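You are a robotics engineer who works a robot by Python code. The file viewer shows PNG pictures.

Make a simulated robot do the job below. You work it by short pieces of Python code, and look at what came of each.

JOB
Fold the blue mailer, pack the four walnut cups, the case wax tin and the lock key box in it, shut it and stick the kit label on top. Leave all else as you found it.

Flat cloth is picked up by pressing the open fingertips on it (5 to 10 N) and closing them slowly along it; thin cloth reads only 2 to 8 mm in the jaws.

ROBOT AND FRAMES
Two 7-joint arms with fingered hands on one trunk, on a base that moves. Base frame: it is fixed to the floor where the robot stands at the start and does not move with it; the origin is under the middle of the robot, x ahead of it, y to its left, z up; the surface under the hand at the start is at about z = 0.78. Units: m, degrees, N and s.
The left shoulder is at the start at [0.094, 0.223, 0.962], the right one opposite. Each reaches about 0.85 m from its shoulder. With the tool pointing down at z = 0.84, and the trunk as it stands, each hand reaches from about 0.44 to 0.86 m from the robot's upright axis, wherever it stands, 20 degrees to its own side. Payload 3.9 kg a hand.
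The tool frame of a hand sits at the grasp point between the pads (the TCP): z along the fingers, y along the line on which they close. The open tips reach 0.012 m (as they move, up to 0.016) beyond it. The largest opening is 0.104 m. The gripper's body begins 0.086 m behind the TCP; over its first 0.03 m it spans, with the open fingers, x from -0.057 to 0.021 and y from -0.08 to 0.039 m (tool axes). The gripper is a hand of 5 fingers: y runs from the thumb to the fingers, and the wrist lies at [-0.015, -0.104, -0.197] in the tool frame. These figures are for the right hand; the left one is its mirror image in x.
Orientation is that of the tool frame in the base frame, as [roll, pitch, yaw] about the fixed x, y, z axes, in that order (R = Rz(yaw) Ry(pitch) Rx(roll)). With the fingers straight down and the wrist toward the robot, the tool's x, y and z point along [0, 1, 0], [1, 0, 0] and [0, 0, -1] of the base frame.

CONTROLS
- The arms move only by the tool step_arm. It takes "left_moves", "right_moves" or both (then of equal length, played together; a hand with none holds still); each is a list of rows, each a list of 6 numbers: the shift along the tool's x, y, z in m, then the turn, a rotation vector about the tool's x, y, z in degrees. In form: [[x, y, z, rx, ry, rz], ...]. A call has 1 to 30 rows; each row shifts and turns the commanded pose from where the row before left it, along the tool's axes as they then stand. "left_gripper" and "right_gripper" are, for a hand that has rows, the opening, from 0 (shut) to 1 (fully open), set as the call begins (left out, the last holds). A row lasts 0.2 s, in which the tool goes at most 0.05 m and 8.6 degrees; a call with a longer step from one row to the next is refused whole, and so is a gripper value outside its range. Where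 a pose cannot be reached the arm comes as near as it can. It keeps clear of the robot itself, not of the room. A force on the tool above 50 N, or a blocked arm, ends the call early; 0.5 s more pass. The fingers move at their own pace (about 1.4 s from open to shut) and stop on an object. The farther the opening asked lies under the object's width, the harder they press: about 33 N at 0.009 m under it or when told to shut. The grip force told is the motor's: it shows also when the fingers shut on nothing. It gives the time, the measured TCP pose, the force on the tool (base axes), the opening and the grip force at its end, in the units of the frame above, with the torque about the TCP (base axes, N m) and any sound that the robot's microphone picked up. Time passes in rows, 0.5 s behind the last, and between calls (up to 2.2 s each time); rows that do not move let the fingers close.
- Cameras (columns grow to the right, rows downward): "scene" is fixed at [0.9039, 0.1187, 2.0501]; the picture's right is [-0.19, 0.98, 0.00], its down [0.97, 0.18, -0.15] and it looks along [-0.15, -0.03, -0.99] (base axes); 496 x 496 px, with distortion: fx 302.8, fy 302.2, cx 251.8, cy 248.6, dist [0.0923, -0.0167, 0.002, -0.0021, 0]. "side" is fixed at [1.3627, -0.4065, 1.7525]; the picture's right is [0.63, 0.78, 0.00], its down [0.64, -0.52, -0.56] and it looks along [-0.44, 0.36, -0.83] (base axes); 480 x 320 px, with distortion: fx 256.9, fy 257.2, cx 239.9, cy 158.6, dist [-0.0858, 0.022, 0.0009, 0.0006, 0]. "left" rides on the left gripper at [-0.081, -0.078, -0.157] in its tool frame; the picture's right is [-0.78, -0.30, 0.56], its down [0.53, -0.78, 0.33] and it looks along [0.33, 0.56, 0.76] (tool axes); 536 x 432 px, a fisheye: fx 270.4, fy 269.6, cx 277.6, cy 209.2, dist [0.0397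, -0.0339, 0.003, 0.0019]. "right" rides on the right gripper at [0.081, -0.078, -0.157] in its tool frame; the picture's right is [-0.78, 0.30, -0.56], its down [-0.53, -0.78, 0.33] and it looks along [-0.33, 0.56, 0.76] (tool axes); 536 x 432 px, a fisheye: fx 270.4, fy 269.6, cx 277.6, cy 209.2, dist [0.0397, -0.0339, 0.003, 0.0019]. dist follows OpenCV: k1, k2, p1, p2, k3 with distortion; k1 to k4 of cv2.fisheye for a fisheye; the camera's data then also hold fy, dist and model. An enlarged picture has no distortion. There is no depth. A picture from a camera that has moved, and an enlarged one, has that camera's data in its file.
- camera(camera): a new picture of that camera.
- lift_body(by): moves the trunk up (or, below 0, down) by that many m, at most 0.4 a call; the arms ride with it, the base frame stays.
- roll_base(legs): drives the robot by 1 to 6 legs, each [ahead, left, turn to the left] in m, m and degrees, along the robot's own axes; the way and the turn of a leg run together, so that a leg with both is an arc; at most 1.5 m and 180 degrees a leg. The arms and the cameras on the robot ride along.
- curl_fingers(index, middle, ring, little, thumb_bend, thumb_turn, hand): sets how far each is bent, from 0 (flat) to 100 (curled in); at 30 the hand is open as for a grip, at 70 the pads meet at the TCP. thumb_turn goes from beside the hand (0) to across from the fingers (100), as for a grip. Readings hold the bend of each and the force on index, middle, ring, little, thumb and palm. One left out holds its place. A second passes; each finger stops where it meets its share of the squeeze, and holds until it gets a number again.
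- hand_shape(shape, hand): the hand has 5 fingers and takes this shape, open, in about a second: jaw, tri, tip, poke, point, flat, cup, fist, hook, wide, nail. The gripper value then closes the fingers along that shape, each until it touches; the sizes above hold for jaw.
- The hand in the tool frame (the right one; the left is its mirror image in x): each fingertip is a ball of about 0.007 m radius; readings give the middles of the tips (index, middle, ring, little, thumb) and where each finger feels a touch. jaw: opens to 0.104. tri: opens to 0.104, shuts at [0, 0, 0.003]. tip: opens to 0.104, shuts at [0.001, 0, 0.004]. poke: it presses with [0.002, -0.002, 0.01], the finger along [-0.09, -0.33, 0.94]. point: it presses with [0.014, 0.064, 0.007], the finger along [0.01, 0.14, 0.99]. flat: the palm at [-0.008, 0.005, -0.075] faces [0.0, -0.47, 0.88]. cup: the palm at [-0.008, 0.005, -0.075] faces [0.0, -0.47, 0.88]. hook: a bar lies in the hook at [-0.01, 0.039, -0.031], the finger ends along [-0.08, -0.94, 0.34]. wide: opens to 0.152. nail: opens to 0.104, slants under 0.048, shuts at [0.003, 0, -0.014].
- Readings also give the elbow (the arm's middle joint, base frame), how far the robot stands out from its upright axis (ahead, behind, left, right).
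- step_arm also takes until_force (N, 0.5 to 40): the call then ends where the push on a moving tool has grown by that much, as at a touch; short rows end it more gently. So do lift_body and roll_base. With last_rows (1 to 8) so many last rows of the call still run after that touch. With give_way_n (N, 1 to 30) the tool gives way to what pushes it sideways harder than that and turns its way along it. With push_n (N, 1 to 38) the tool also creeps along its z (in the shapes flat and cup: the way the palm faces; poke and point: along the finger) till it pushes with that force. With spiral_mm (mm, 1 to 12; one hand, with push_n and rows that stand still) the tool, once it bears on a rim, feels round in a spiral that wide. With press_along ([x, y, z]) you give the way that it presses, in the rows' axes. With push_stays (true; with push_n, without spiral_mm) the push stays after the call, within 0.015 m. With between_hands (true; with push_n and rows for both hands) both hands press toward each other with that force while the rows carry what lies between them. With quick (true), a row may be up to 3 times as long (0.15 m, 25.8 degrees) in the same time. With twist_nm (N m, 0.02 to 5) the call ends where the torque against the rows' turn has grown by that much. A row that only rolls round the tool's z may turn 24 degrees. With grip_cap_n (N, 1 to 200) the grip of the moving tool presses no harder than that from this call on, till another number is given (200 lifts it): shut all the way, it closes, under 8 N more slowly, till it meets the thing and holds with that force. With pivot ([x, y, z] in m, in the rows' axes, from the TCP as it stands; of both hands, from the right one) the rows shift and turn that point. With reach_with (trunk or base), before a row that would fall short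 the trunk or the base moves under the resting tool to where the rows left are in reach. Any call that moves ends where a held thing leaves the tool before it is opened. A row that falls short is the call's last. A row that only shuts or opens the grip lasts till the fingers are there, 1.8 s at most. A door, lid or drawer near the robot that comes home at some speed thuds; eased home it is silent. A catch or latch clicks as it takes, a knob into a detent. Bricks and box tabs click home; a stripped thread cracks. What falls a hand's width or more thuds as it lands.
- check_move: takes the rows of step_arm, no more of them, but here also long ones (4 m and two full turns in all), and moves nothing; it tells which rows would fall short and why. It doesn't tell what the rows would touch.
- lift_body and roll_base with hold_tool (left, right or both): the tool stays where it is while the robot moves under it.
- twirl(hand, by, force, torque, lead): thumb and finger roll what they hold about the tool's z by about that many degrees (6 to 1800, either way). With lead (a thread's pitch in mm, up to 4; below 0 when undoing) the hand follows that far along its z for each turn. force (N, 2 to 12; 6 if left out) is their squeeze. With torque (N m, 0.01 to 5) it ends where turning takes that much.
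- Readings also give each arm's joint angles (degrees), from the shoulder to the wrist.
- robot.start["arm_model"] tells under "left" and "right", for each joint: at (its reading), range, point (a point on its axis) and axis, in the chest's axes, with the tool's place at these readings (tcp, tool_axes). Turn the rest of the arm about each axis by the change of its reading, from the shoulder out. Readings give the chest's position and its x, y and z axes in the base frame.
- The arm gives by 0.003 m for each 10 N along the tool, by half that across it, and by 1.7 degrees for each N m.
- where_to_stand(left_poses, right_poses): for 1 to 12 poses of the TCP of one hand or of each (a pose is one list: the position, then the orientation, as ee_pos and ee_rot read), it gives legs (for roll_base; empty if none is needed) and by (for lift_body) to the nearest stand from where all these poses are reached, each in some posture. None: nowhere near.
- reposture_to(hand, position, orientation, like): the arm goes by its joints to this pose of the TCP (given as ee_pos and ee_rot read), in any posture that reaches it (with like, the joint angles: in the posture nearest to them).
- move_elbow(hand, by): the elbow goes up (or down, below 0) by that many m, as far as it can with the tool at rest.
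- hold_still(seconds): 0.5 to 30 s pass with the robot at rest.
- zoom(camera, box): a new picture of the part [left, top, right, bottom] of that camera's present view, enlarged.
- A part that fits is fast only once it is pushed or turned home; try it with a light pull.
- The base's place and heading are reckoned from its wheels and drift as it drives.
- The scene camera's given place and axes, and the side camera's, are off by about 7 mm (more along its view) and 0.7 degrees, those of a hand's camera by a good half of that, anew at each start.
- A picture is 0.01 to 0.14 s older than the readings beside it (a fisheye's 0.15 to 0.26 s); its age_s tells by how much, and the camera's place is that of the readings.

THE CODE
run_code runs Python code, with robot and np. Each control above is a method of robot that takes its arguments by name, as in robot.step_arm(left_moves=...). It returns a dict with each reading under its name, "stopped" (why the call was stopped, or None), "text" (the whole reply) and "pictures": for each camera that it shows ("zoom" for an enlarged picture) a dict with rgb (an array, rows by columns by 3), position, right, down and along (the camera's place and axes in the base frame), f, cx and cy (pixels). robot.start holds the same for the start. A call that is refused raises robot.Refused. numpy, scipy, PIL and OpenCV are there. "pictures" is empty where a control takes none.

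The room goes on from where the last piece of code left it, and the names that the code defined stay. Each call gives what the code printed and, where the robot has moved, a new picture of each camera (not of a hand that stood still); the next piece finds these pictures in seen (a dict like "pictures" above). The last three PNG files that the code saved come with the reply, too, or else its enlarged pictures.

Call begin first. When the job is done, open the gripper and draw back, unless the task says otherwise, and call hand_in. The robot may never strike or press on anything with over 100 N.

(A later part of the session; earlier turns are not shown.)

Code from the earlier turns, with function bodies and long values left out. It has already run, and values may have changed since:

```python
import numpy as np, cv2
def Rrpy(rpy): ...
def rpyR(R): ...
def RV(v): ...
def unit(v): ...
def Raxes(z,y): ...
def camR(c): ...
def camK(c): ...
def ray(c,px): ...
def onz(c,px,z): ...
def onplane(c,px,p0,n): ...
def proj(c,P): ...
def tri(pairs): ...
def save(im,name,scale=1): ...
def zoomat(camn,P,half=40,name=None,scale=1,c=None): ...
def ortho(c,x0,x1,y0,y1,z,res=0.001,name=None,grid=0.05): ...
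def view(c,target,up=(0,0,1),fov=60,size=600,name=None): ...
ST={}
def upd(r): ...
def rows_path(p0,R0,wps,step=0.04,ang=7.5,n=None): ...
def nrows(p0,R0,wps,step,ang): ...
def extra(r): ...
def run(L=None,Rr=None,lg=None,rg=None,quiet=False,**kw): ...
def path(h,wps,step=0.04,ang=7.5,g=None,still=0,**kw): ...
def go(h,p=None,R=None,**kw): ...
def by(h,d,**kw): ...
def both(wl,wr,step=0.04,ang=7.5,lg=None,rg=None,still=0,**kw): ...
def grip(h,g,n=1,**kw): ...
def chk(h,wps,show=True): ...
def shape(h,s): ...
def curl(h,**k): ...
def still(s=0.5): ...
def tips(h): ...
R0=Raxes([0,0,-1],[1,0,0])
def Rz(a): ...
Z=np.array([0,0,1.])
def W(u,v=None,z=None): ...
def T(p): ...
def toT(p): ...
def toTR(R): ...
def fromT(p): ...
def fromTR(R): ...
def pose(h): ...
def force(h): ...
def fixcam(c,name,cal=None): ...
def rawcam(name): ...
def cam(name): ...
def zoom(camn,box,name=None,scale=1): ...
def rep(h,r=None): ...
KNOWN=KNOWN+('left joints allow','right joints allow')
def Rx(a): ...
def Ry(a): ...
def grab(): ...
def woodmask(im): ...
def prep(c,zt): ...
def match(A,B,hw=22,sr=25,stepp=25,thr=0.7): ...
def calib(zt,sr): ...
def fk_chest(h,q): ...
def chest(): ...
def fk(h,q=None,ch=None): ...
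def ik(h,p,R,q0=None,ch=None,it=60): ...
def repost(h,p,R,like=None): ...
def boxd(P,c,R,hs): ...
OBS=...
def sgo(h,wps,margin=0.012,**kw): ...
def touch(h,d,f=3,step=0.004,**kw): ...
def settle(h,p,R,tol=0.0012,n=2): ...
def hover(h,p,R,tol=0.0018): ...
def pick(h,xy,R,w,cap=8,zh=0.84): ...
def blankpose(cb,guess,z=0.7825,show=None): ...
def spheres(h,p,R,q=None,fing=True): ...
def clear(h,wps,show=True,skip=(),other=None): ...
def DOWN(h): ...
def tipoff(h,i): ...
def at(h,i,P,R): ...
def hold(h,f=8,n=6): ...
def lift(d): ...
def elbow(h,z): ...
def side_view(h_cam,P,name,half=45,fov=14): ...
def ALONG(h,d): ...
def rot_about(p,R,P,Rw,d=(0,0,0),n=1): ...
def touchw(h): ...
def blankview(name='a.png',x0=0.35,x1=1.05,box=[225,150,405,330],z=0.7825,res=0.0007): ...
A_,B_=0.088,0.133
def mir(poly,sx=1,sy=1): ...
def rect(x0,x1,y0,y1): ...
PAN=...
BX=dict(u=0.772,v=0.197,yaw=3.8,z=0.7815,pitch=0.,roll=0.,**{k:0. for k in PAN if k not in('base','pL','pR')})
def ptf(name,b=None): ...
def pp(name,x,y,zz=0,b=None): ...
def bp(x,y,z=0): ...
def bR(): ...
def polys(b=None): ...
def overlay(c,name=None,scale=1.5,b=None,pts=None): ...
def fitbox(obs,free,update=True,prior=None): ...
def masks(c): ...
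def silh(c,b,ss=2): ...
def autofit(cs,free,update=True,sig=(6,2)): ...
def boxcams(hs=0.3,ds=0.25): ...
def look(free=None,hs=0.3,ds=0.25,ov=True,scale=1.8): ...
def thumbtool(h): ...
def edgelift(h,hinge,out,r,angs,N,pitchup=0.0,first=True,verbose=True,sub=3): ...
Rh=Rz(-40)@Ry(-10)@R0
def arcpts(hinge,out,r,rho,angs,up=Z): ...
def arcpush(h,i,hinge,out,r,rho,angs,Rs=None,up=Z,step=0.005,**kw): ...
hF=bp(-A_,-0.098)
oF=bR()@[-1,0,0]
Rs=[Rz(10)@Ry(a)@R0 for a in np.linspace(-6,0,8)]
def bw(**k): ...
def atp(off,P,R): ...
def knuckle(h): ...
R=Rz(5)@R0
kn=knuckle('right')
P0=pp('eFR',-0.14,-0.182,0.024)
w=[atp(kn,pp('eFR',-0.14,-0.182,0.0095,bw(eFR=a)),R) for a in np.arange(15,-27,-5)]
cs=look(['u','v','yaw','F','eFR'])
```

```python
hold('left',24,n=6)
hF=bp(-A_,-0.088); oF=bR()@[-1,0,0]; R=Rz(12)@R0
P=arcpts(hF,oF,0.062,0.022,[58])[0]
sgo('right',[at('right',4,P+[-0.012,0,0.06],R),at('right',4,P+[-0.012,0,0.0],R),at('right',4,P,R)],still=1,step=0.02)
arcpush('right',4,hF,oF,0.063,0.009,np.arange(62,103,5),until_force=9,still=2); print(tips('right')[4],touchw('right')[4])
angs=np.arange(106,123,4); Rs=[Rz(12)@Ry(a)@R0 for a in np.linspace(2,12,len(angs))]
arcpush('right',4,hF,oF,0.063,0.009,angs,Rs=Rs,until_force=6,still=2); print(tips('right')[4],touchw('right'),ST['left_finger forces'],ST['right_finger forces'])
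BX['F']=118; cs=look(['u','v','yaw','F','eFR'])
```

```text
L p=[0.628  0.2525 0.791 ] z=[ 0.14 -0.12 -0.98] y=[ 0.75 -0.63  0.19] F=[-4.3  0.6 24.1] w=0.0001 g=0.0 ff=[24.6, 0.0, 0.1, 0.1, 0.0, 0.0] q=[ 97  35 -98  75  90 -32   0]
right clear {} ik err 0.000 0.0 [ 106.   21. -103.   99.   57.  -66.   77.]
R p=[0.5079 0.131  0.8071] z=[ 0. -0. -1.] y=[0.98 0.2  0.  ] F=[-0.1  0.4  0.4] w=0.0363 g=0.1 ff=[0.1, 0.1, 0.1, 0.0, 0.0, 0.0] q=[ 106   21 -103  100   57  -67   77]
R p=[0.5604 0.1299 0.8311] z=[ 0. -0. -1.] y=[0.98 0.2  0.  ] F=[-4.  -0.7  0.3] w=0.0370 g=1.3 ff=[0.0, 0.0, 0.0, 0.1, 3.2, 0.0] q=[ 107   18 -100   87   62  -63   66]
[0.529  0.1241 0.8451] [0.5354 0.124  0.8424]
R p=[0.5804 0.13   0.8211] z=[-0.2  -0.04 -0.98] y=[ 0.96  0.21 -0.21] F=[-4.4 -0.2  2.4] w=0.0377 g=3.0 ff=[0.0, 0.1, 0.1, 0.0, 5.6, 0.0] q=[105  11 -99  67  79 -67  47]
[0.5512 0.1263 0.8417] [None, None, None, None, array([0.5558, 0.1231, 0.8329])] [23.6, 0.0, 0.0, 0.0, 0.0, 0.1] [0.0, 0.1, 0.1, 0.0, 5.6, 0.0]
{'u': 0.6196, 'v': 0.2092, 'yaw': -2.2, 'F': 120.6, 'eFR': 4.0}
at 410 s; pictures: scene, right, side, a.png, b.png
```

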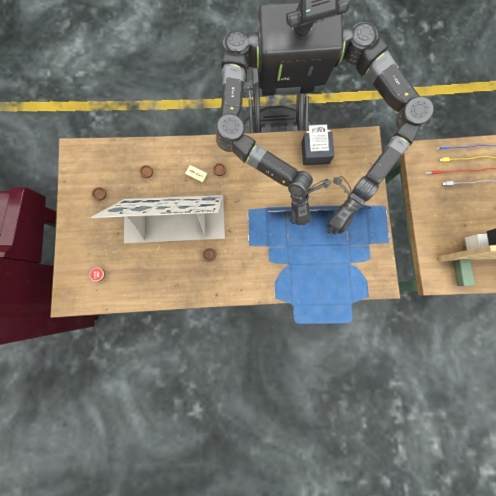

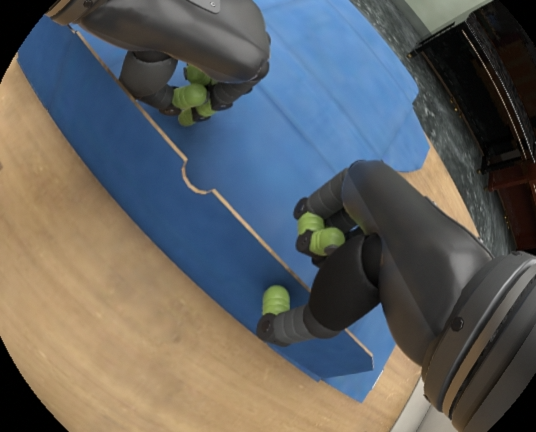

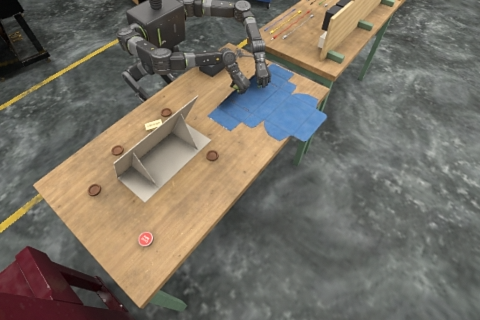

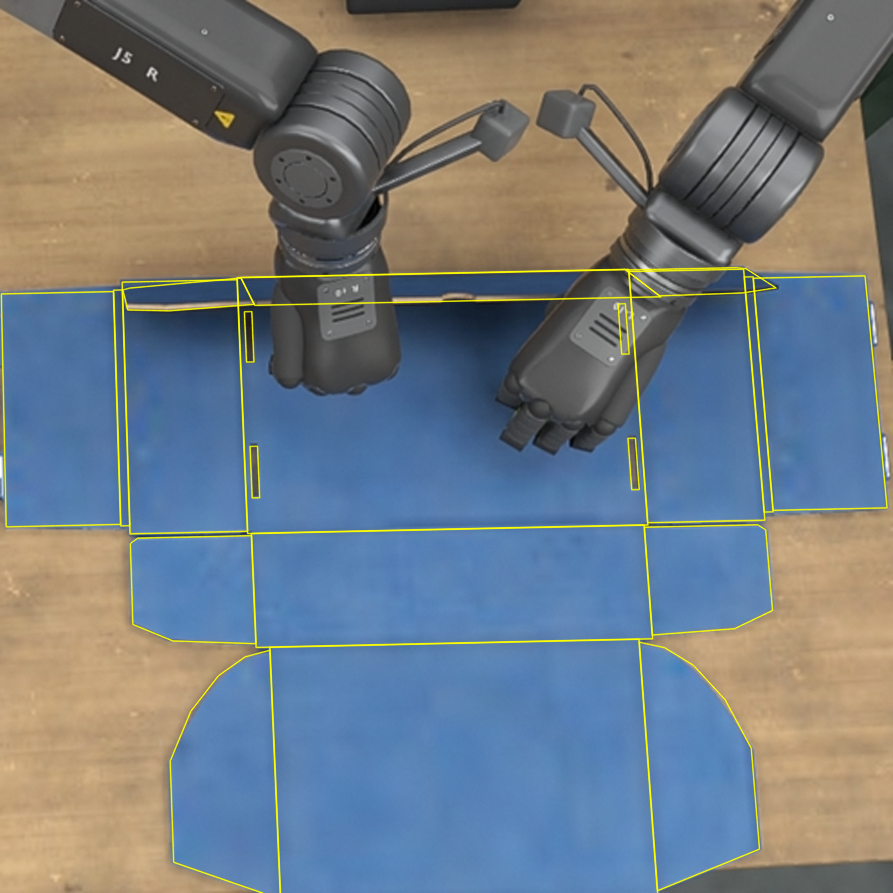

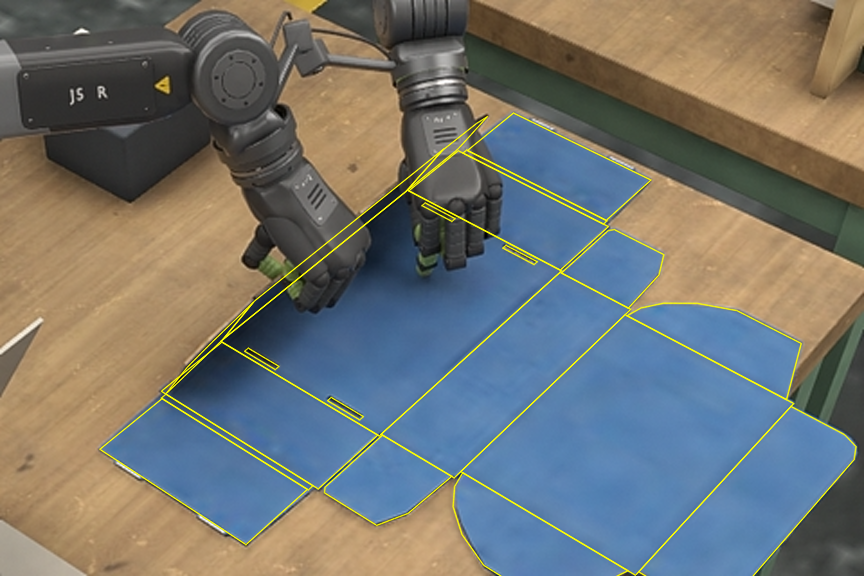

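```python
angs=np.arange(116,74,-5); Rs=[Rz(12)@Ry(a)@R0 for a in np.linspace(9,0,len(angs))]
arcpush('right',4,hF,oF,0.063,0.009,angs,Rs=Rs,step=0.008,quiet=True)
go('right',pose('right')[0]+[-0.02,-0.03,0.05],Rz(5)@R0)
BX['F']=90; cs=look(['u','v','yaw','F','eFR'])
```

```text
R p=[0.5202 0.0999 0.8729] z=[-0. -0. -1.] y=[ 1.    0.09 -0.  ] F=[ 0.6  0.1 -0.7] w=0.0359 g=0.0 ff=[0.0, 0.1, 0.0, 0.0, 0.0, 0.0] q=[ 113   24 -100   99   64  -72   76]
{'u': 0.6195, 'v': 0.2094, 'yaw': -2.2, 'F': 82.0, 'eFR': 3.0}
at 413 s; pictures: scene, right, side, a.png, b.png
```

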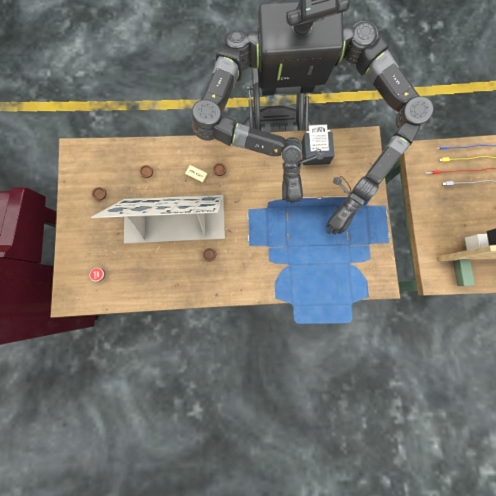

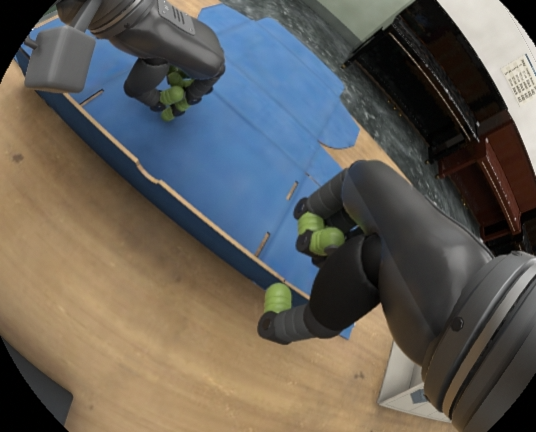

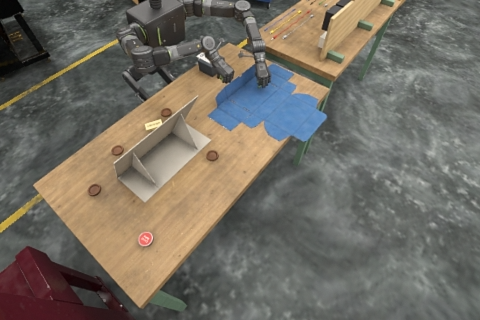

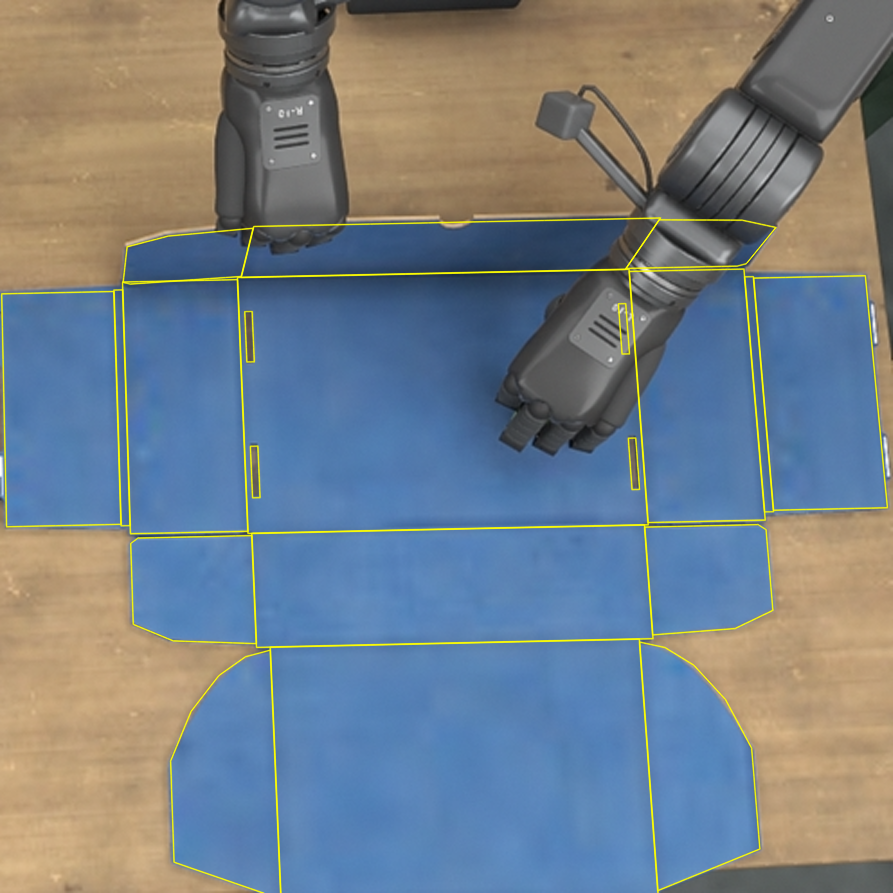

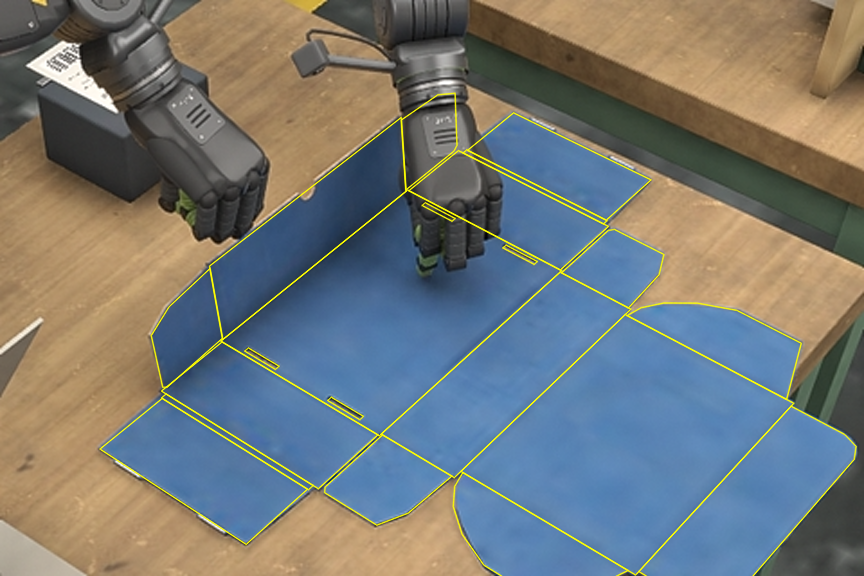

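```python
def sethold(h,P,R,f=22,via=0.02,i=0):
    if tips(h)[i][2]<0.80:
        by(h,[0,0,0.010],step=0.002,quiet=True); by(h,[0,0,via],quiet=True)
    sgo(h,[at(h,i,P+[0,0,via+0.015],R),at(h,i,P+[0,0,0.02],R)],still=1,quiet=True)
    run(**({'L':None} if False else {}),**{('L' if h=='left' else 'Rr'):rows_path(*pose(h),[(pose(h)[0]+[0,0,-0.024],None)],step=0.002)},until_force=3,quiet=True)
    hold(h,f,n=8); print(tips(h)[i])
_extra=extra
def extra(r):
    for l in r['text'].split('\n'):
        if l.strip() and not l.startswith(KNOWN) and not l.startswith('stopped in row'): print('   >>',l)
sethold('left',bp(0.04,0.065),Rh,24)
R=Rz(12)@R0; P=arcpts(hF,oF,0.063,0.022,[80])[0]
sgo('right',[at('right',4,P+[-0.003,0,0.04],R),at('right',4,P,R)],still=1,step=0.02,quiet=True)
arcpush('right',4,hF,oF,0.063,0.009,np.arange(82,103,5),until_force=9,quiet=True)
angs=np.arange(106,136,4); Rs=[Rz(12)@Ry(a)@R0 for a in np.linspace(2,20,len(angs))]
arcpush('right',4,hF,oF,0.063,0.0095,angs,Rs=Rs,until_force=7,still=2); print(tips('right')[4],touchw('right'),ST['left_finger forces'],ST['right_finger forces'])
BX['F']=133; cs=look(['u','v','yaw','F'])
still(4); print(force('right'),ST['right_finger forces'])
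angs=np.arange(128,78,-5); Rs=[Rz(12)@Ry(a)@R0 for a in np.linspace(16,0,len(angs))]
arcpush('right',4,hF,oF,0.063,0.009,angs,Rs=Rs,step=0.008,quiet=True)
go('right',pose('right')[0]+[-0.02,-0.03,0.05],Rz(5)@R0)
BX['F']=90; cs=boxcams(); autofit(cs,['u','v','yaw','F','eFR'])
```

```text
left clear {} ik err 0.000 0.0 [ 96.  33. -93.  65.  98. -37. -13.]
   STOPPED: stopped in row 8 (left hand): the force on the tool changed by as much as was asked; the commanded pose now lies on the row's line, as far along as the tool got
L p=[0.6595 0.2769 0.7928] z=[ 0.15 -0.13 -0.98] y=[ 0.76 -0.62  0.2 ] F=[-2.   1.9 22.7] w=0.0001 g=0.0 ff=[23.2, 0.0, 0.0, 0.0, 0.0, 0.0] q=[ 94  33 -93  64  99 -35 -14]
[0.656  0.2759 0.7901]
right clear {} ik err 0.000 0.0 [ 107.   21. -103.   95.   60.  -64.   72.]
R p=[0.5895 0.1289 0.8098] z=[-0.34 -0.08 -0.94] y=[ 0.92  0.2  -0.35] F=[-2.7 -0.7  4.6] w=0.0371 g=3.1 ff=[0.0, 0.0, 0.0, 0.1, 5.1, 0.1] q=[102   4 -96  50  85 -73  35]
[0.5643 0.1248 0.8346] [None, None, None, None, array([0.5677, 0.1224, 0.8248])] [22.4, 0.1, 0.0, 0.0, 0.0, 0.0] [0.0, 0.0, 0.0, 0.1, 5.1, 0.1]
{'u': 0.6259, 'v': 0.2069, 'yaw': -1.0, 'F': 146.0}
[-2.2277 -0.2954  3.8   ] [0.1, 0.1, 0.0, 0.0, 3.8, 0.0]
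R p=[0.5237 0.1016 0.8773] z=[ 0. -0. -1.] y=[1.   0.09 0.  ] F=[-0.4 -0.8  0.4] w=0.0362 g=0.1 ff=[0.0, 0.0, 0.0, 0.0, 0.0, 0.0] q=[ 113   24 -100   98   65  -71   76]
{'u': 0.6254, 'v': 0.2067, 'yaw': -0.9, 'F': 94.4, 'eFR': 3.7}
at 435 s; pictures: scene, right, left, side, a.png, b.png
```

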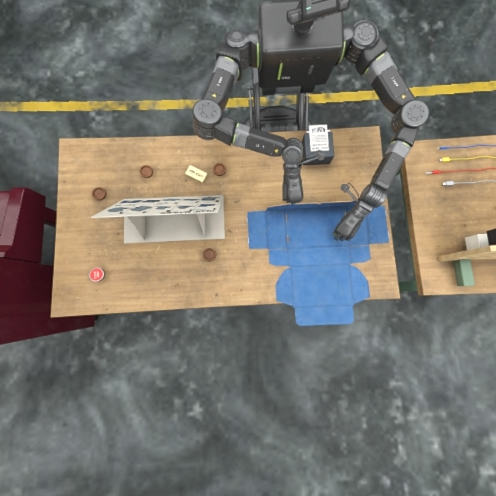

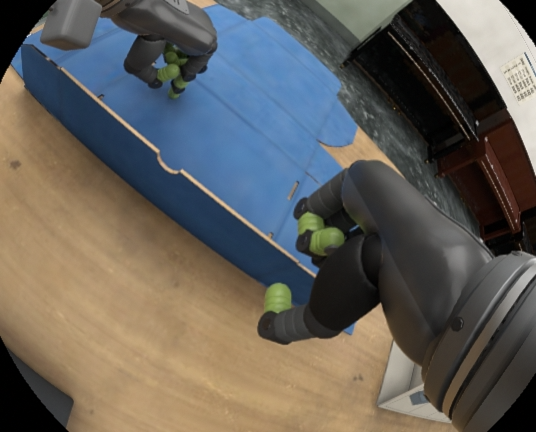

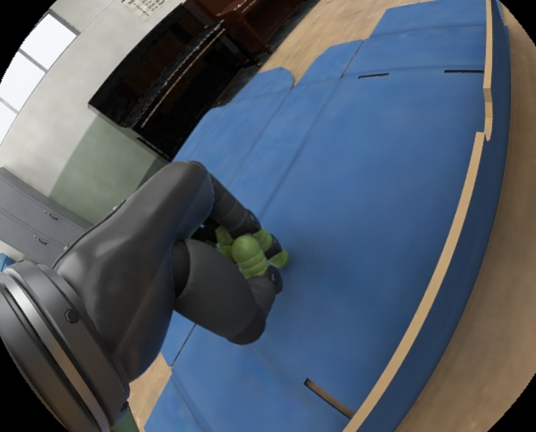

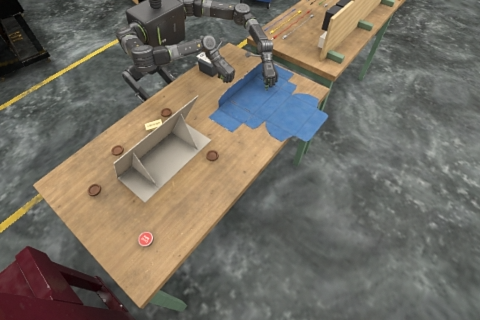

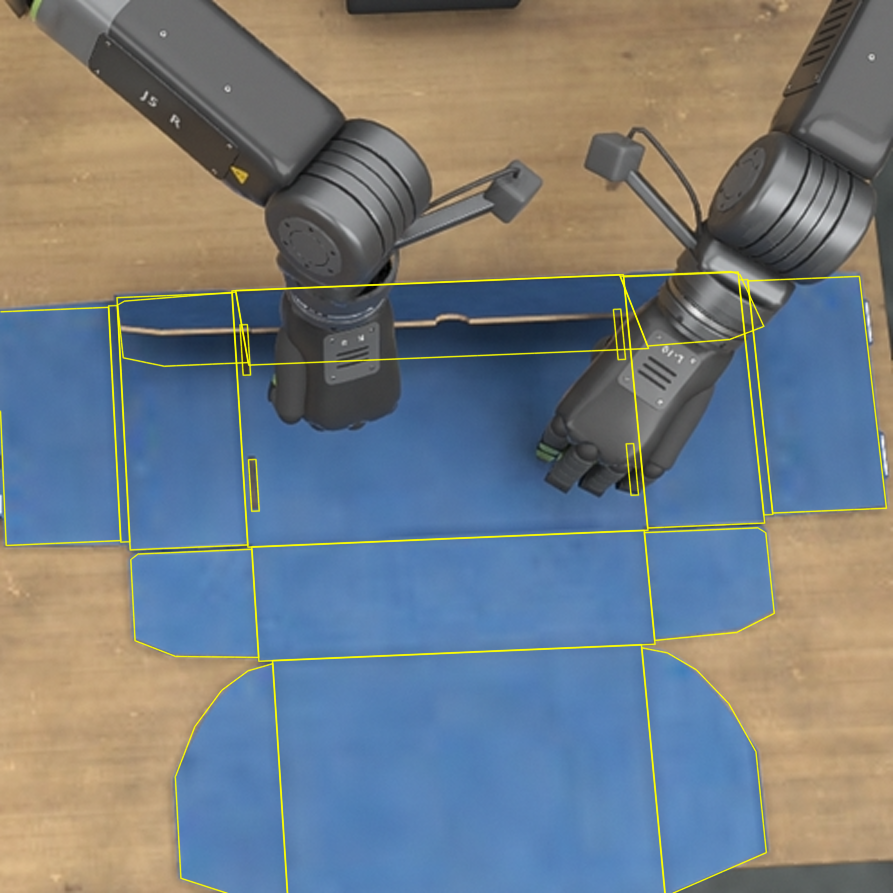

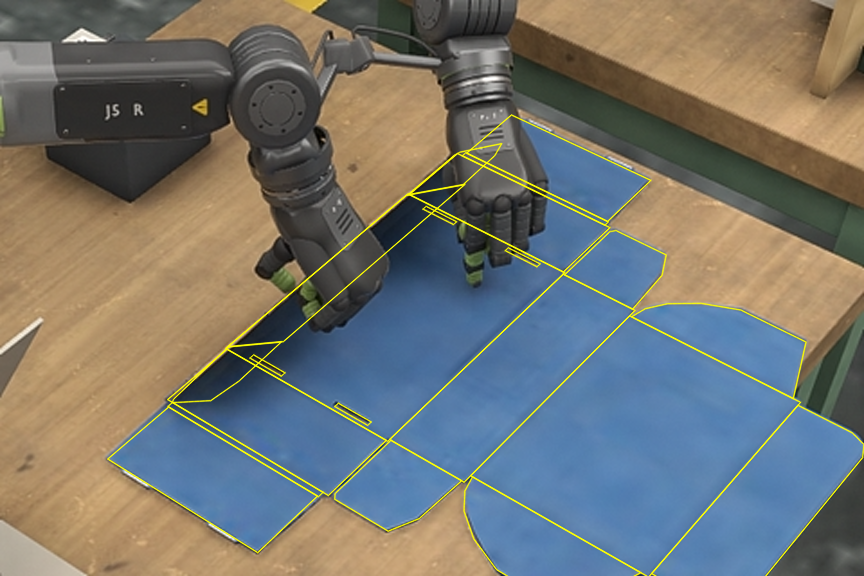

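```python
by('left',[0,0,0.010],step=0.002,quiet=True); by('left',[0,0,0.11],quiet=True)
sgo('left',[([0.60,0.44,0.95],Rz(0)@R0)])
curl('left',index=100,middle=100,ring=100,little=100,thumb_turn=30,thumb_bend=20); still(1.0); print(ST['left_bend'],ST['left_fingertips'])
go('right',[0.50,0.05,0.92],Rz(45)@Ry(-20)@R0,quiet=True); still()
P=tips('left')[4]*0.5+pose('left')[0]*0.5+[0,0,0.03]
v=side_view('right',P,'a.png',half=90,fov=40); print(proj(v,tips('left')))
z1=zoomat('scene',P,half=45,name='b.png',scale=1.5)
z2=zoomat('side',P+[0.1,0.1,0],half=50,name='c.png',scale=2)
```

```text
left clear {} ik err 0.000 0.0 [ 120.   49. -102.   81.   82.  -64.   35.]
L p=[0.5993 0.4423 0.9502] z=[ 0. -0. -1.] y=[ 1.  0. -0.] F=[-0.1  0.2  0.2] w=0.0001 g=0.1 ff=[0.0, 0.1, 0.0, 0.0, 0.0, 0.1] q=[ 121   50 -102   82   82  -64   35]
[82.0, 100.0, 100.0, 100.0, 26.0, 29.0] [[-0.0043, -0.0164, -0.0192], [0.0101, -0.0067, -0.057], [0.0253, -0.0102, -0.0618], [0.0371, -0.0094, -0.0673], [-0.0921, -0.0537, -0.0454]]
[[296.4907 286.2373]
 [280.71   285.1773]
 [263.5555 276.2925]
 [255.6887 266.7022]
 [301.369  324.5573]]
at 445 s; pictures: scene, right, left, side, a.png, b.png, c.png
```

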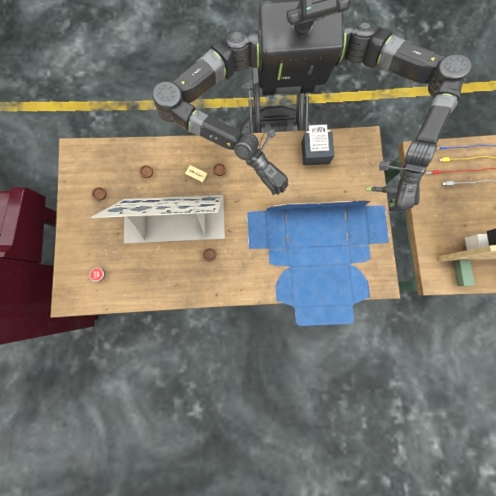

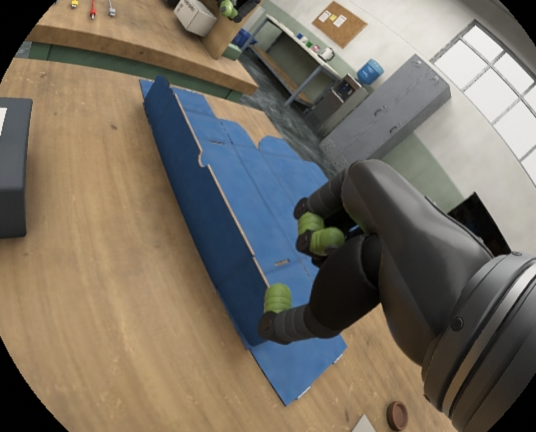

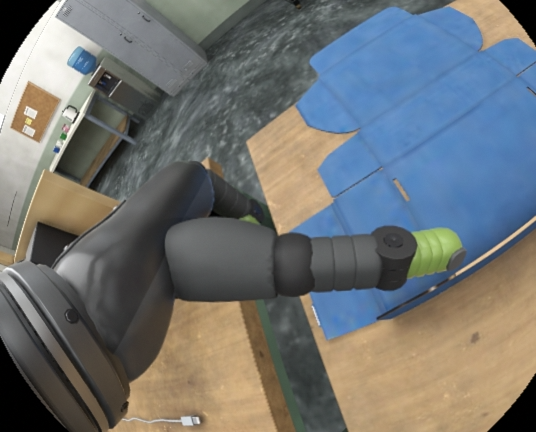

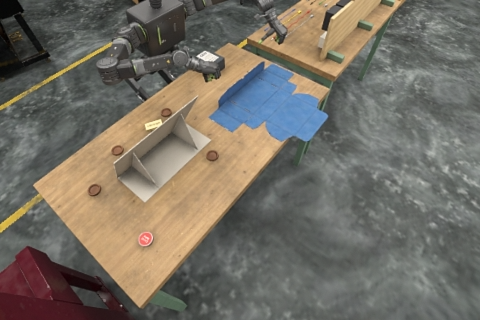

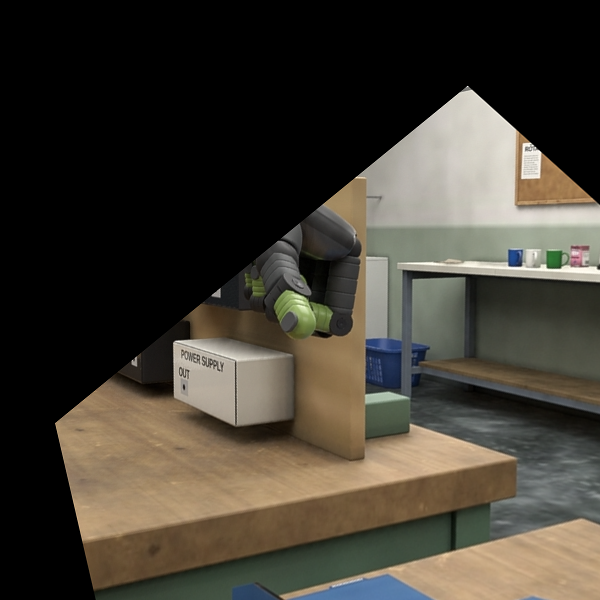

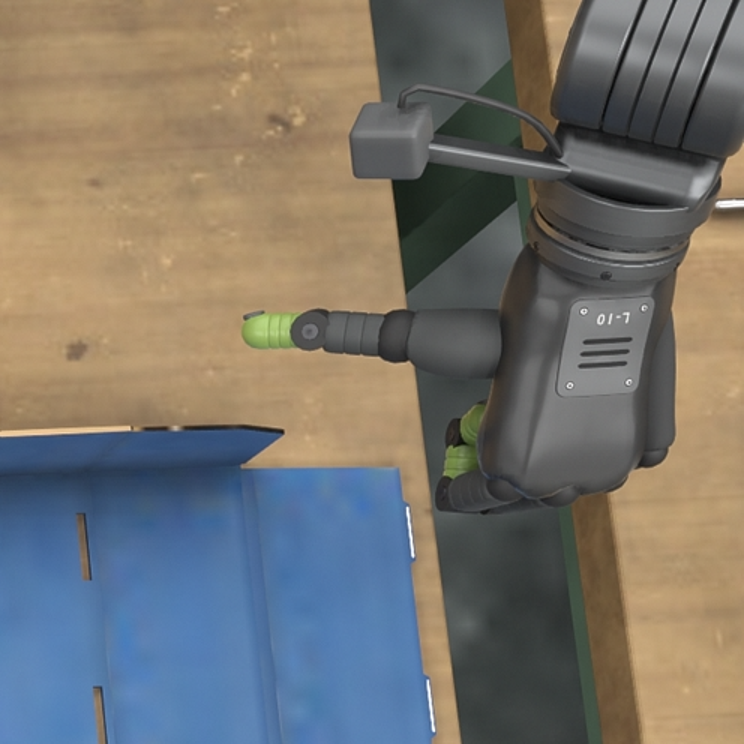

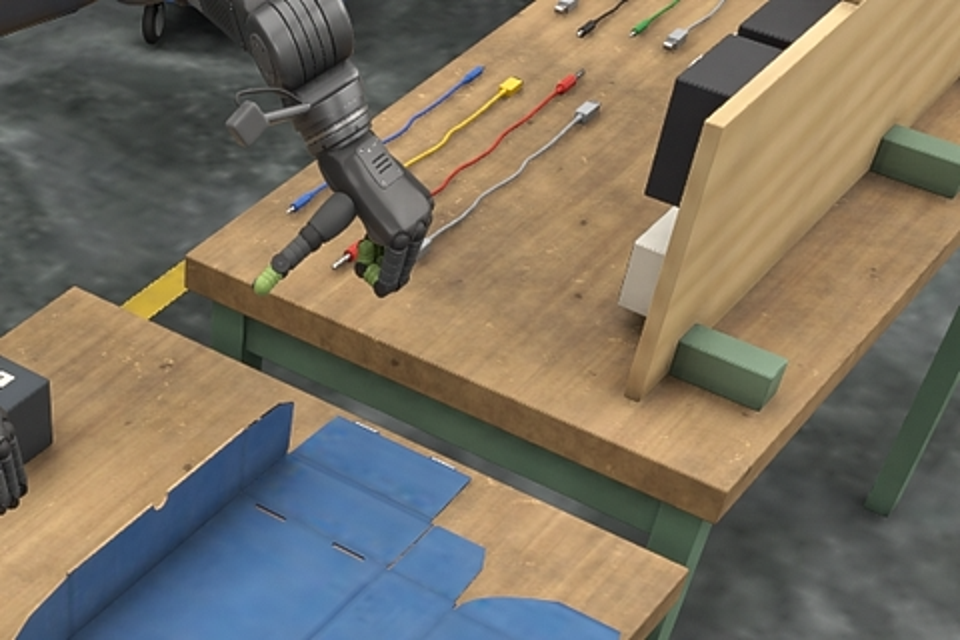

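```python
print(tri([(v,(360,180)),(z2,(713/2,124/2))]),tri([(v,(358,460)),(z2,(635/2,400/2))]))
print(ST['left_bend']); curl('left',index=100); print(ST['left_bend'])
cs=boxcams(); autofit(cs,['u','v','yaw','F'])
shape('right','jaw')
R=bR()@R0; PG=pp('F',-A_-0.052,-0.04)
sgo('right',[(PG+[0,0,0.07],R),(PG,R)],g=0.4,still=2)
grip('right',0.0,grip_cap_n=18); print(ST['right_fingertips'],ST['right_finger forces'])
def carry(h,u,v,yaw,dz=0,n=6,**kw):
    p,R=pose(h); c0=np.array([BX['u'],BX['v'],0]); y0=BX['yaw']; w=[]
    for k in range(1,n+1):
        t=k/n; Q=Rz((yaw-y0)*t); c=c0+(np.array([u,v,0])-c0)*t
        w.append((c+Q@(p-c0)+[0,0,dz*t],Q@R))
    r=sgo(h,w,step=0.012,ang=3,still=1,**kw); BX.update(u=u,v=v,yaw=yaw); return r
carry('right',0.515,0.185,10)
cs=look(['u','v','yaw','F'],0.36,0.3)
```

```text
(array([0.7926, 0.6568, 1.0871]), [0.0002, 0.0002]) (array([0.7961, 0.6615, 0.8181]), [0.0009, 0.0009])
[100.0, 100.0, 100.0, 100.0, 22.0, 29.0]
[100.0, 100.0, 100.0, 100.0, 22.0, 29.0]
{'u': 0.6253, 'v': 0.2064, 'yaw': -0.8, 'F': 94.2}
right clear {} ik err 0.000 0.0 [ 107.   10. -102.   85.   60.  -73.   84.]
R p=[0.5415 0.167  0.8323] z=[-0. -0. -1.] y=[ 1.   -0.01 -0.  ] F=[-0.2  0.1  0.7] w=0.0419 g=0.1 ff=[0.1, 0.0, 0.0, 0.1, 0.1, 0.0] q=[ 108   11 -101   87   61  -74   84]
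R p=[0.5413 0.167  0.8325] z=[-0. -0. -1.] y=[ 1.   -0.01 -0.  ] F=[0.6 0.1 0.6] w=0.0005 g=18.3 ff=[8.2, 5.1, 1.0, 0.8, 15.0, 0.1] q=[ 108   11 -101   87   61  -74   84]
[[0.0049, 0.0059, 0.0025], [-0.0112, 0.0036, 0.0036], [-0.0271, 0.0039, 0.0001], [-0.043, 0.003, -0.0119], [-0.0007, -0.0079, 0.0022]] [8.2, 5.1, 1.0, 0.8, 15.0, 0.1]
right clear {} ik err 0.000 0.0 [ 111.   23. -102.  114.   57.  -75.   88.]
R p=[0.4395 0.1311 0.8323] z=[ 0. -0. -1.] y=[0.99 0.17 0.  ] F=[-1.3  0.5 -0.8] w=0.0000 g=17.1 ff=[9.8, 4.4, 0.0, 0.1, 14.2, 0.1] q=[ 111   23 -102  115   57  -75   89]
{'u': 0.5236, 'v': 0.1723, 'yaw': -0.1, 'F': 93.4}
at 456 s; pictures: scene, right, side, a.png, b.png
```

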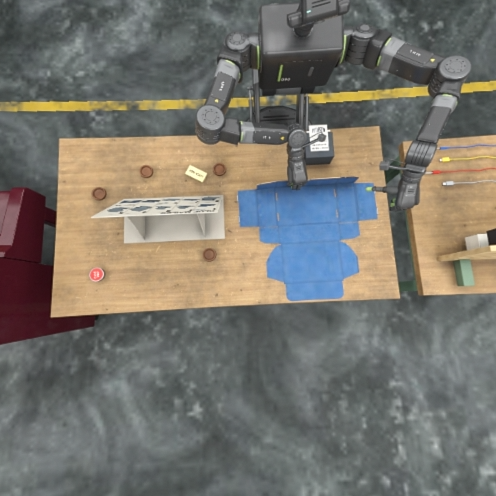

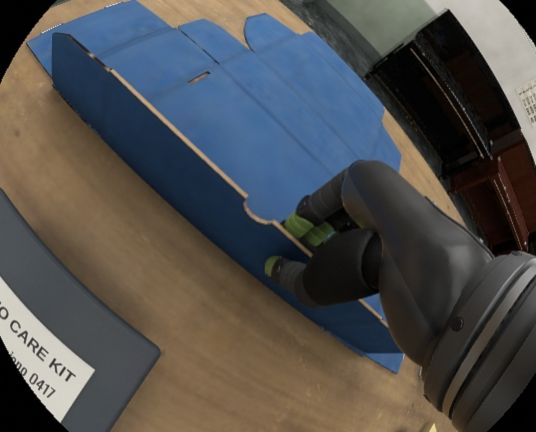

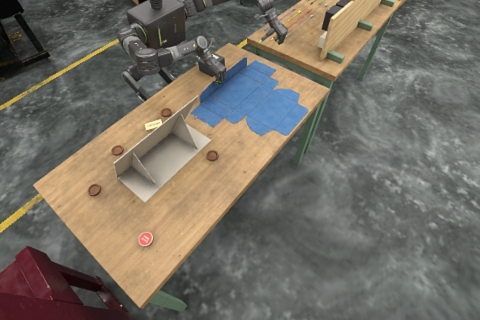

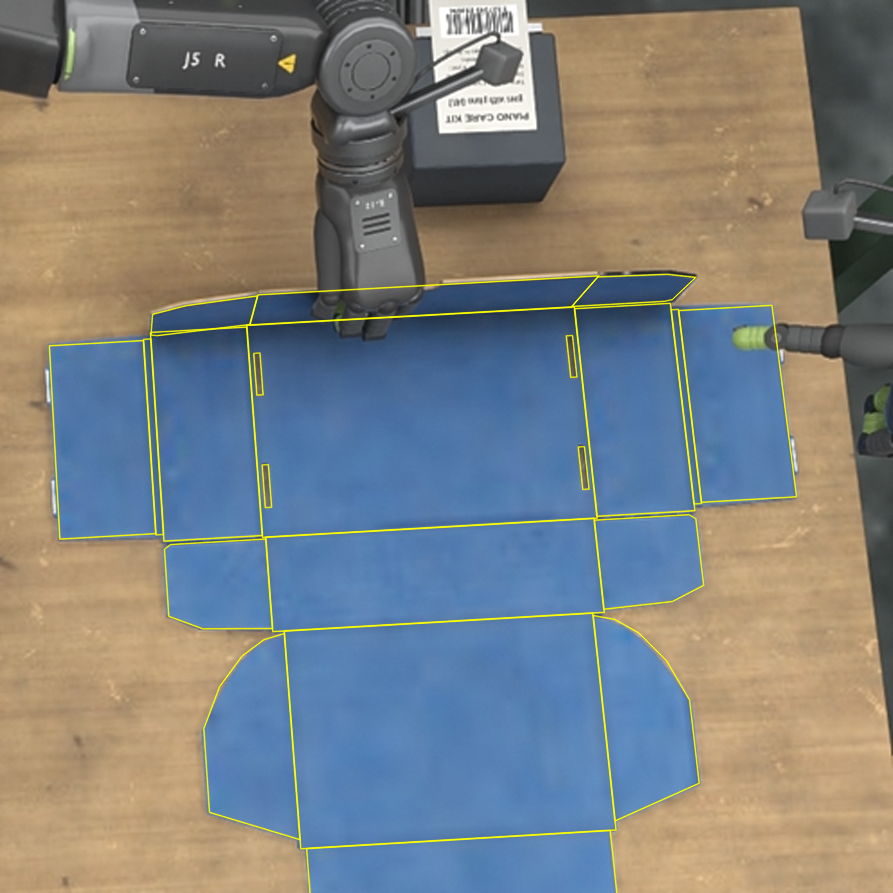

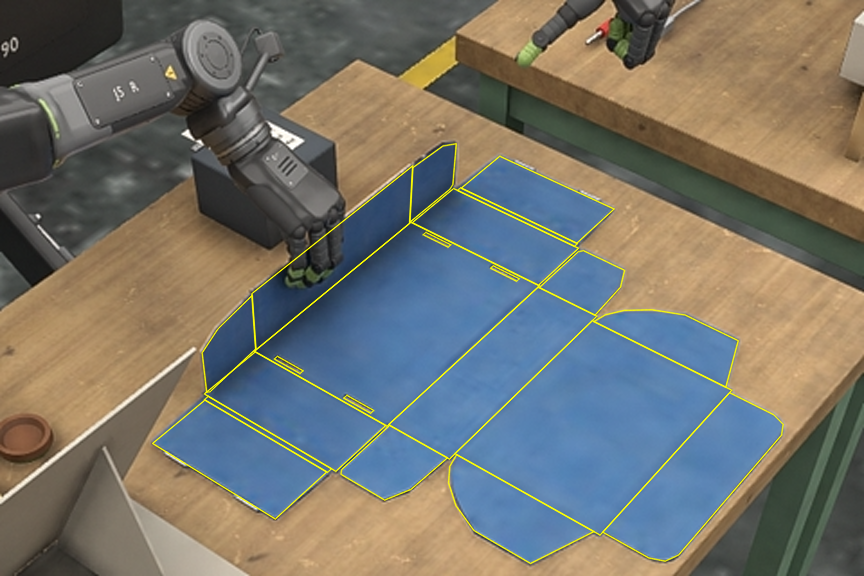

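```python
OBS['nbboard']=(np.array([0.80,1.11,0.955]),np.eye(3),np.array([0.012,0.46,0.135]))
OBS['nbstuff']=(np.array([0.74,1.13,0.92]),np.eye(3),np.array([0.06,0.42,0.10]))
go('right',pose('right')[0]+[0,0,0.0],R0,quiet=True)
P_down=pose('right')[0].copy(); B_down=dict(BX)
by('right',[0,0,0.11],step=0.012,still=2); print(ST['right_fingertips'])
BX.update(pitch=14,z=0.7815+0.088,u=0.515,B=3,lid=3,F=85)
cs=boxcams(0.36,0.3); autofit(cs,['u','v','z','yaw','pitch','roll','F','B','lid']); overlay(cs[0],'a.png',1.8); overlay(cs[1],'b.png',1.8)
for X,Y,n in((0.19,0.11,'lid'),(0.19,0.163,'dL'),(0.237,0.189,'dL'),(0.16,0.2,'eBL'),(0.405,0,'tuck')): print(n,pp(n,X,Y))
```

```text
R p=[0.4415 0.1323 0.9425] z=[-0.  0. -1.] y=[ 1.  0. -0.] F=[ 0.9  0.3 -1.3] w=0.0000 g=17.5 ff=[8.0, 4.1, 1.7, 1.2, 15.1, 0.0] q=[120  21 -93 110  72 -87  90]
[[0.005, 0.005, 0.0037], [-0.0112, 0.0036, 0.0036], [-0.028, 0.0026, -0.0008], [-0.0433, 0.0023, -0.0124], [-0.0002, -0.0086, 0.0019]]
{'u': 0.5215, 'v': 0.1626, 'z': 0.8745, 'yaw': -6.5, 'pitch': 14.8, 'roll': -0.9, 'F': 86.4, 'B': -1.4, 'lid': 4.7}
lid [0.716 0.251 0.824]
dL [0.7218 0.3036 0.8232]
dL [0.7704 0.3243 0.8135]
eBL [0.6967 0.3437 0.829 ]
tuck [0.9132 0.1178 0.7828]
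at 459 s; pictures: scene, right, side, a.png, b.png
```

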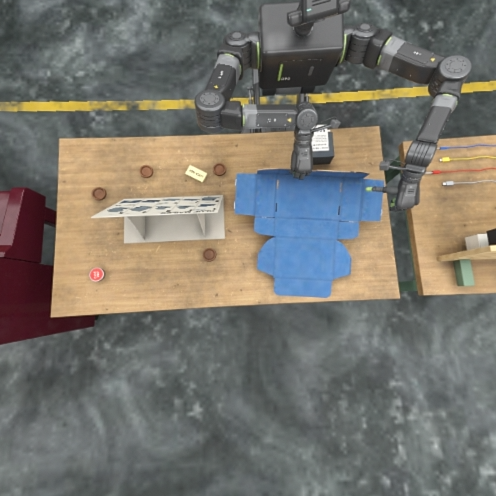

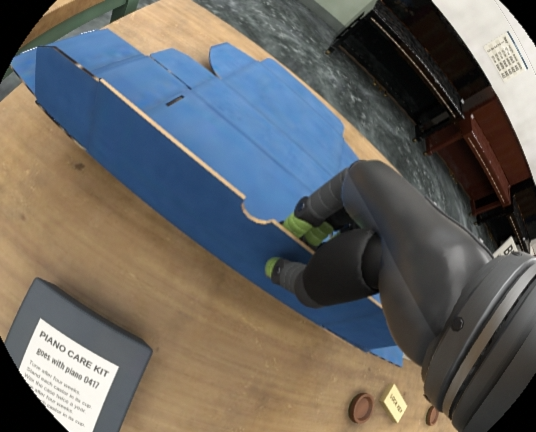

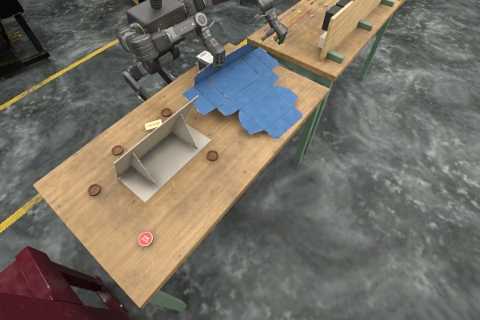

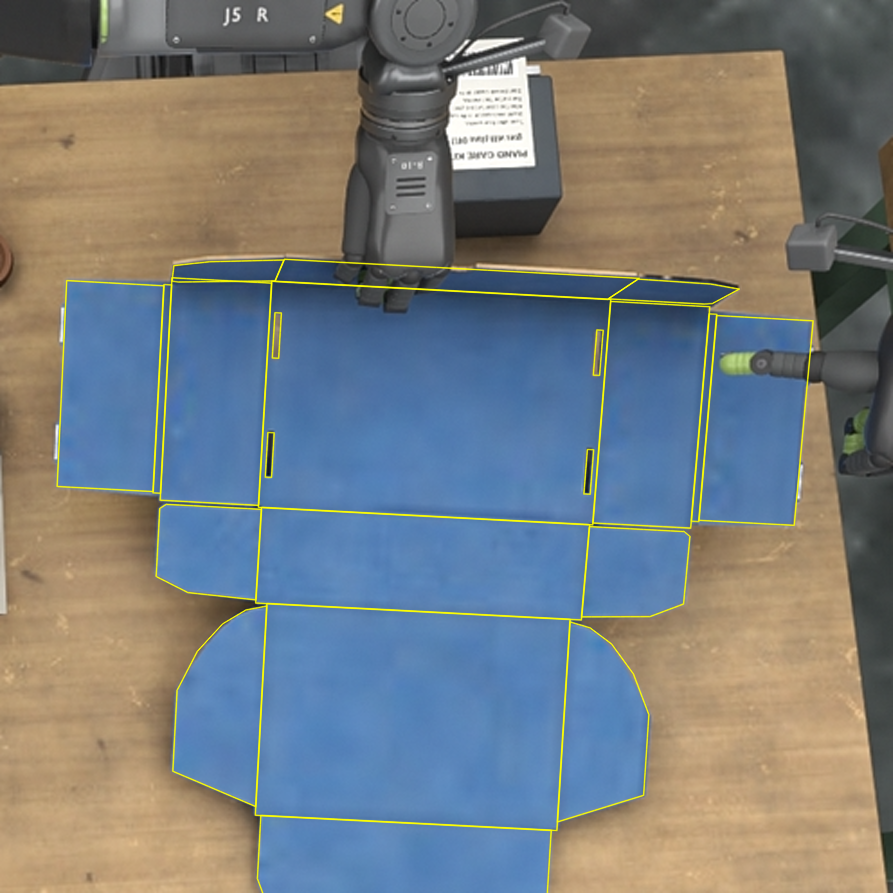

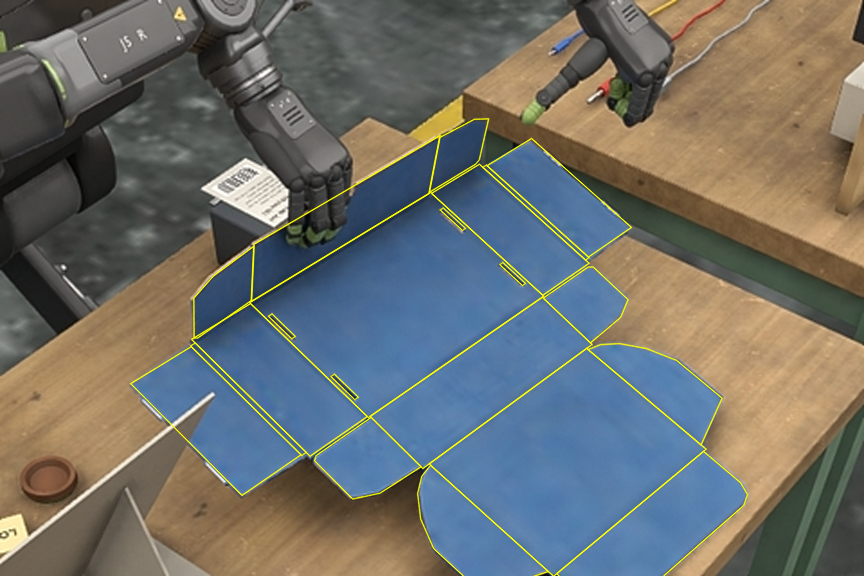

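```python
lib8 = r'''
def pdist(P,name,b=None):
    R,t=ptf(name,b); Q=(P-t)@R; poly=np.array(PAN[name][3],np.float32)
    d2=np.array([max(0,-cv2.pointPolygonTest(poly*1000,(float(q[0]*1000),float(q[1]*1000)),True))/1000 for q in Q])
    return np.hypot(d2,Q[:,2])-0.0012
def hand_spheres(h,p,R,q=None):
    S_=[s for s in spheres(h,p,R,q) if s[2]!='thumb']; s=-1 if h=='left' else 1
    ft=np.array(ST[h+'_fingertips']); bend=ST[h+'_bend']
    root=np.array([s*0.008,-0.04,-0.09]); tt=ft[4]
    if bend[5]<50: mid=[root+(tt-root)*t for t in(0.15,0.35,0.55,0.75)]; rr=[0.016,0.014,0.011,0.01]
    elif tt[1]>-0.045 and bend[4]<70 and tt[2]<-0.008: mid=[np.array([tt[0],-0.04,-0.085]),np.array([tt[0],-0.047,-0.06]),tt+[0,-0.021,-0.024],tt+[0,-0.023,-0.004]]; rr=[0.016,0.015,0.01,0.009]
    elif bend[4]>=70: mid=[np.array([s*0.008,-0.035,-0.085]),np.array([s*0.012,-0.03,-0.06]),tt+[0,-0.04,-0.008],tt+[0,-0.023,0.003]]; rr=[0.016,0.015,0.01,0.009]
    else: mid=[np.array([0,-0.04,-0.085]),np.array([0,-0.028,-0.06])+[0,tt[1]*0.4,0],tt*[1,1,0]+[0,-0.014,-0.04],tt+[0,-0.01,-0.02]]; rr=[0.016,0.015,0.01,0.009]
    for m,r in zip(mid,rr): S_.append((p+R@m,r,'thumb'))
    for i,(x,y0,z0) in enumerate([(0.012,0.031,-0.073),(-0.006,0.034,-0.073),(-0.024,0.031,-0.076),(-0.042,0.022,-0.082)]):
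        m=np.array([s*x,y0,z0]); a=np.radians(np.interp(bend[i],[0,30,70,100],[30,55,72,100])); pip=m+0.043*np.array([0,np.cos(a),np.sin(a)])*(0.8 if i==3 else 1); pip[0]=(m[0]+ft[i][0])/2
        for c,r in((m,0.011),((m+pip)/2,0.009),(pip,0.009),((pip+ft[i])/2,0.008)): S_.append((p+R@c,r,'f%d'%i))
    return S_
def boxclear(h,wps,bs=None,lim=0.015,step=0.02,skip=()):
    """bs: one box state or one per waypoint"""
    p,R=pose(h); q=np.array(ST[h+'_joint angles']); best={}
    for j,(p1,R1) in enumerate(wps):
        b=bs[j] if isinstance(bs,list) else bs
        for row in rows_path(p,R,[(p1,R1)],step,10):
            p=p+R@np.array(row[:3]); R=R@RV(row[3:]); q,e1,e2=ik(h,p,R,q,it=15)
            S_=hand_spheres(h,p,R,q); P=np.array([s[0] for s in S_]); rr=np.array([s[1] for s in S_])
            for k in PAN:
                if k in skip or k[0]=='p': continue
                d=pdist(P,k,b)-rr
                for i in np.where(d<lim)[0]:
                    key=k+':'+S_[i][2]
                    if key not in best or d[i]<best[key][0]: best[key]=(round(float(d[i]),3),j)
    print(h,'box',best); return best
'''
open('lib8.py','w').write(lib8); exec(lib8)
go('right',pose('right')[0]+[-0.004,0,0],Rz(20)@R0,ang=3,still=2)
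BX.update(yaw=4,v=0.18)
cs=boxcams(0.36,0.3); autofit(cs,['u','v','z','yaw','pitch','roll','F','B','lid']); overlay(cs[0],'a.png',1.8); overlay(cs[1],'b.png',1.8)
Pt=pp('lid',0.192,0.12); Pt[2]=0.797; print(Pt,pp('lid',0.192,0.12))
Rt=Rz(BX['yaw']+3)@Ry(-14)@R0
w=[at('left',4,Pt+[0,0.11,0.12],Rt),at('left',4,Pt+[0.01,0.11,0.01],Rt),at('left',4,Pt+[0,0.07,0],Rt),at('left',4,Pt,Rt)]
clear('left',w); boxclear('left',w)
```

```text
R p=[0.4382 0.131  0.9438] z=[-0. -0. -1.] y=[ 0.94  0.34 -0.  ] F=[-0.1  0.1 -1.6] w=0.0000 g=17.9 ff=[9.6, 4.4, 0.7, 0.0, 14.5, 0.0] q=[121  27 -92 113  75 -76  70]
{'u': 0.5061, 'v': 0.1802, 'z': 0.8736, 'yaw': 8.3, 'pitch': 16.3, 'roll': -1.4, 'F': 86.2, 'B': 3.2, 'lid': 1.4}
[0.672  0.3258 0.797 ] [0.672  0.3258 0.8235]
left clear {'nb': (0.013, 'tip'), 'table': (0.023, 'thumb')} ik err 0.000 0.0 [  99.   34. -107.   61.   50.  -40.   66.]
left box {'dL:tip': (0.012, 3), 'dL:thumb': (-0.008, 3), 'lid:thumb': (0.013, 3), 'dL:f0': (0.008, 3)}
at 461 s; pictures: scene, right, side, a.png, b.png
```

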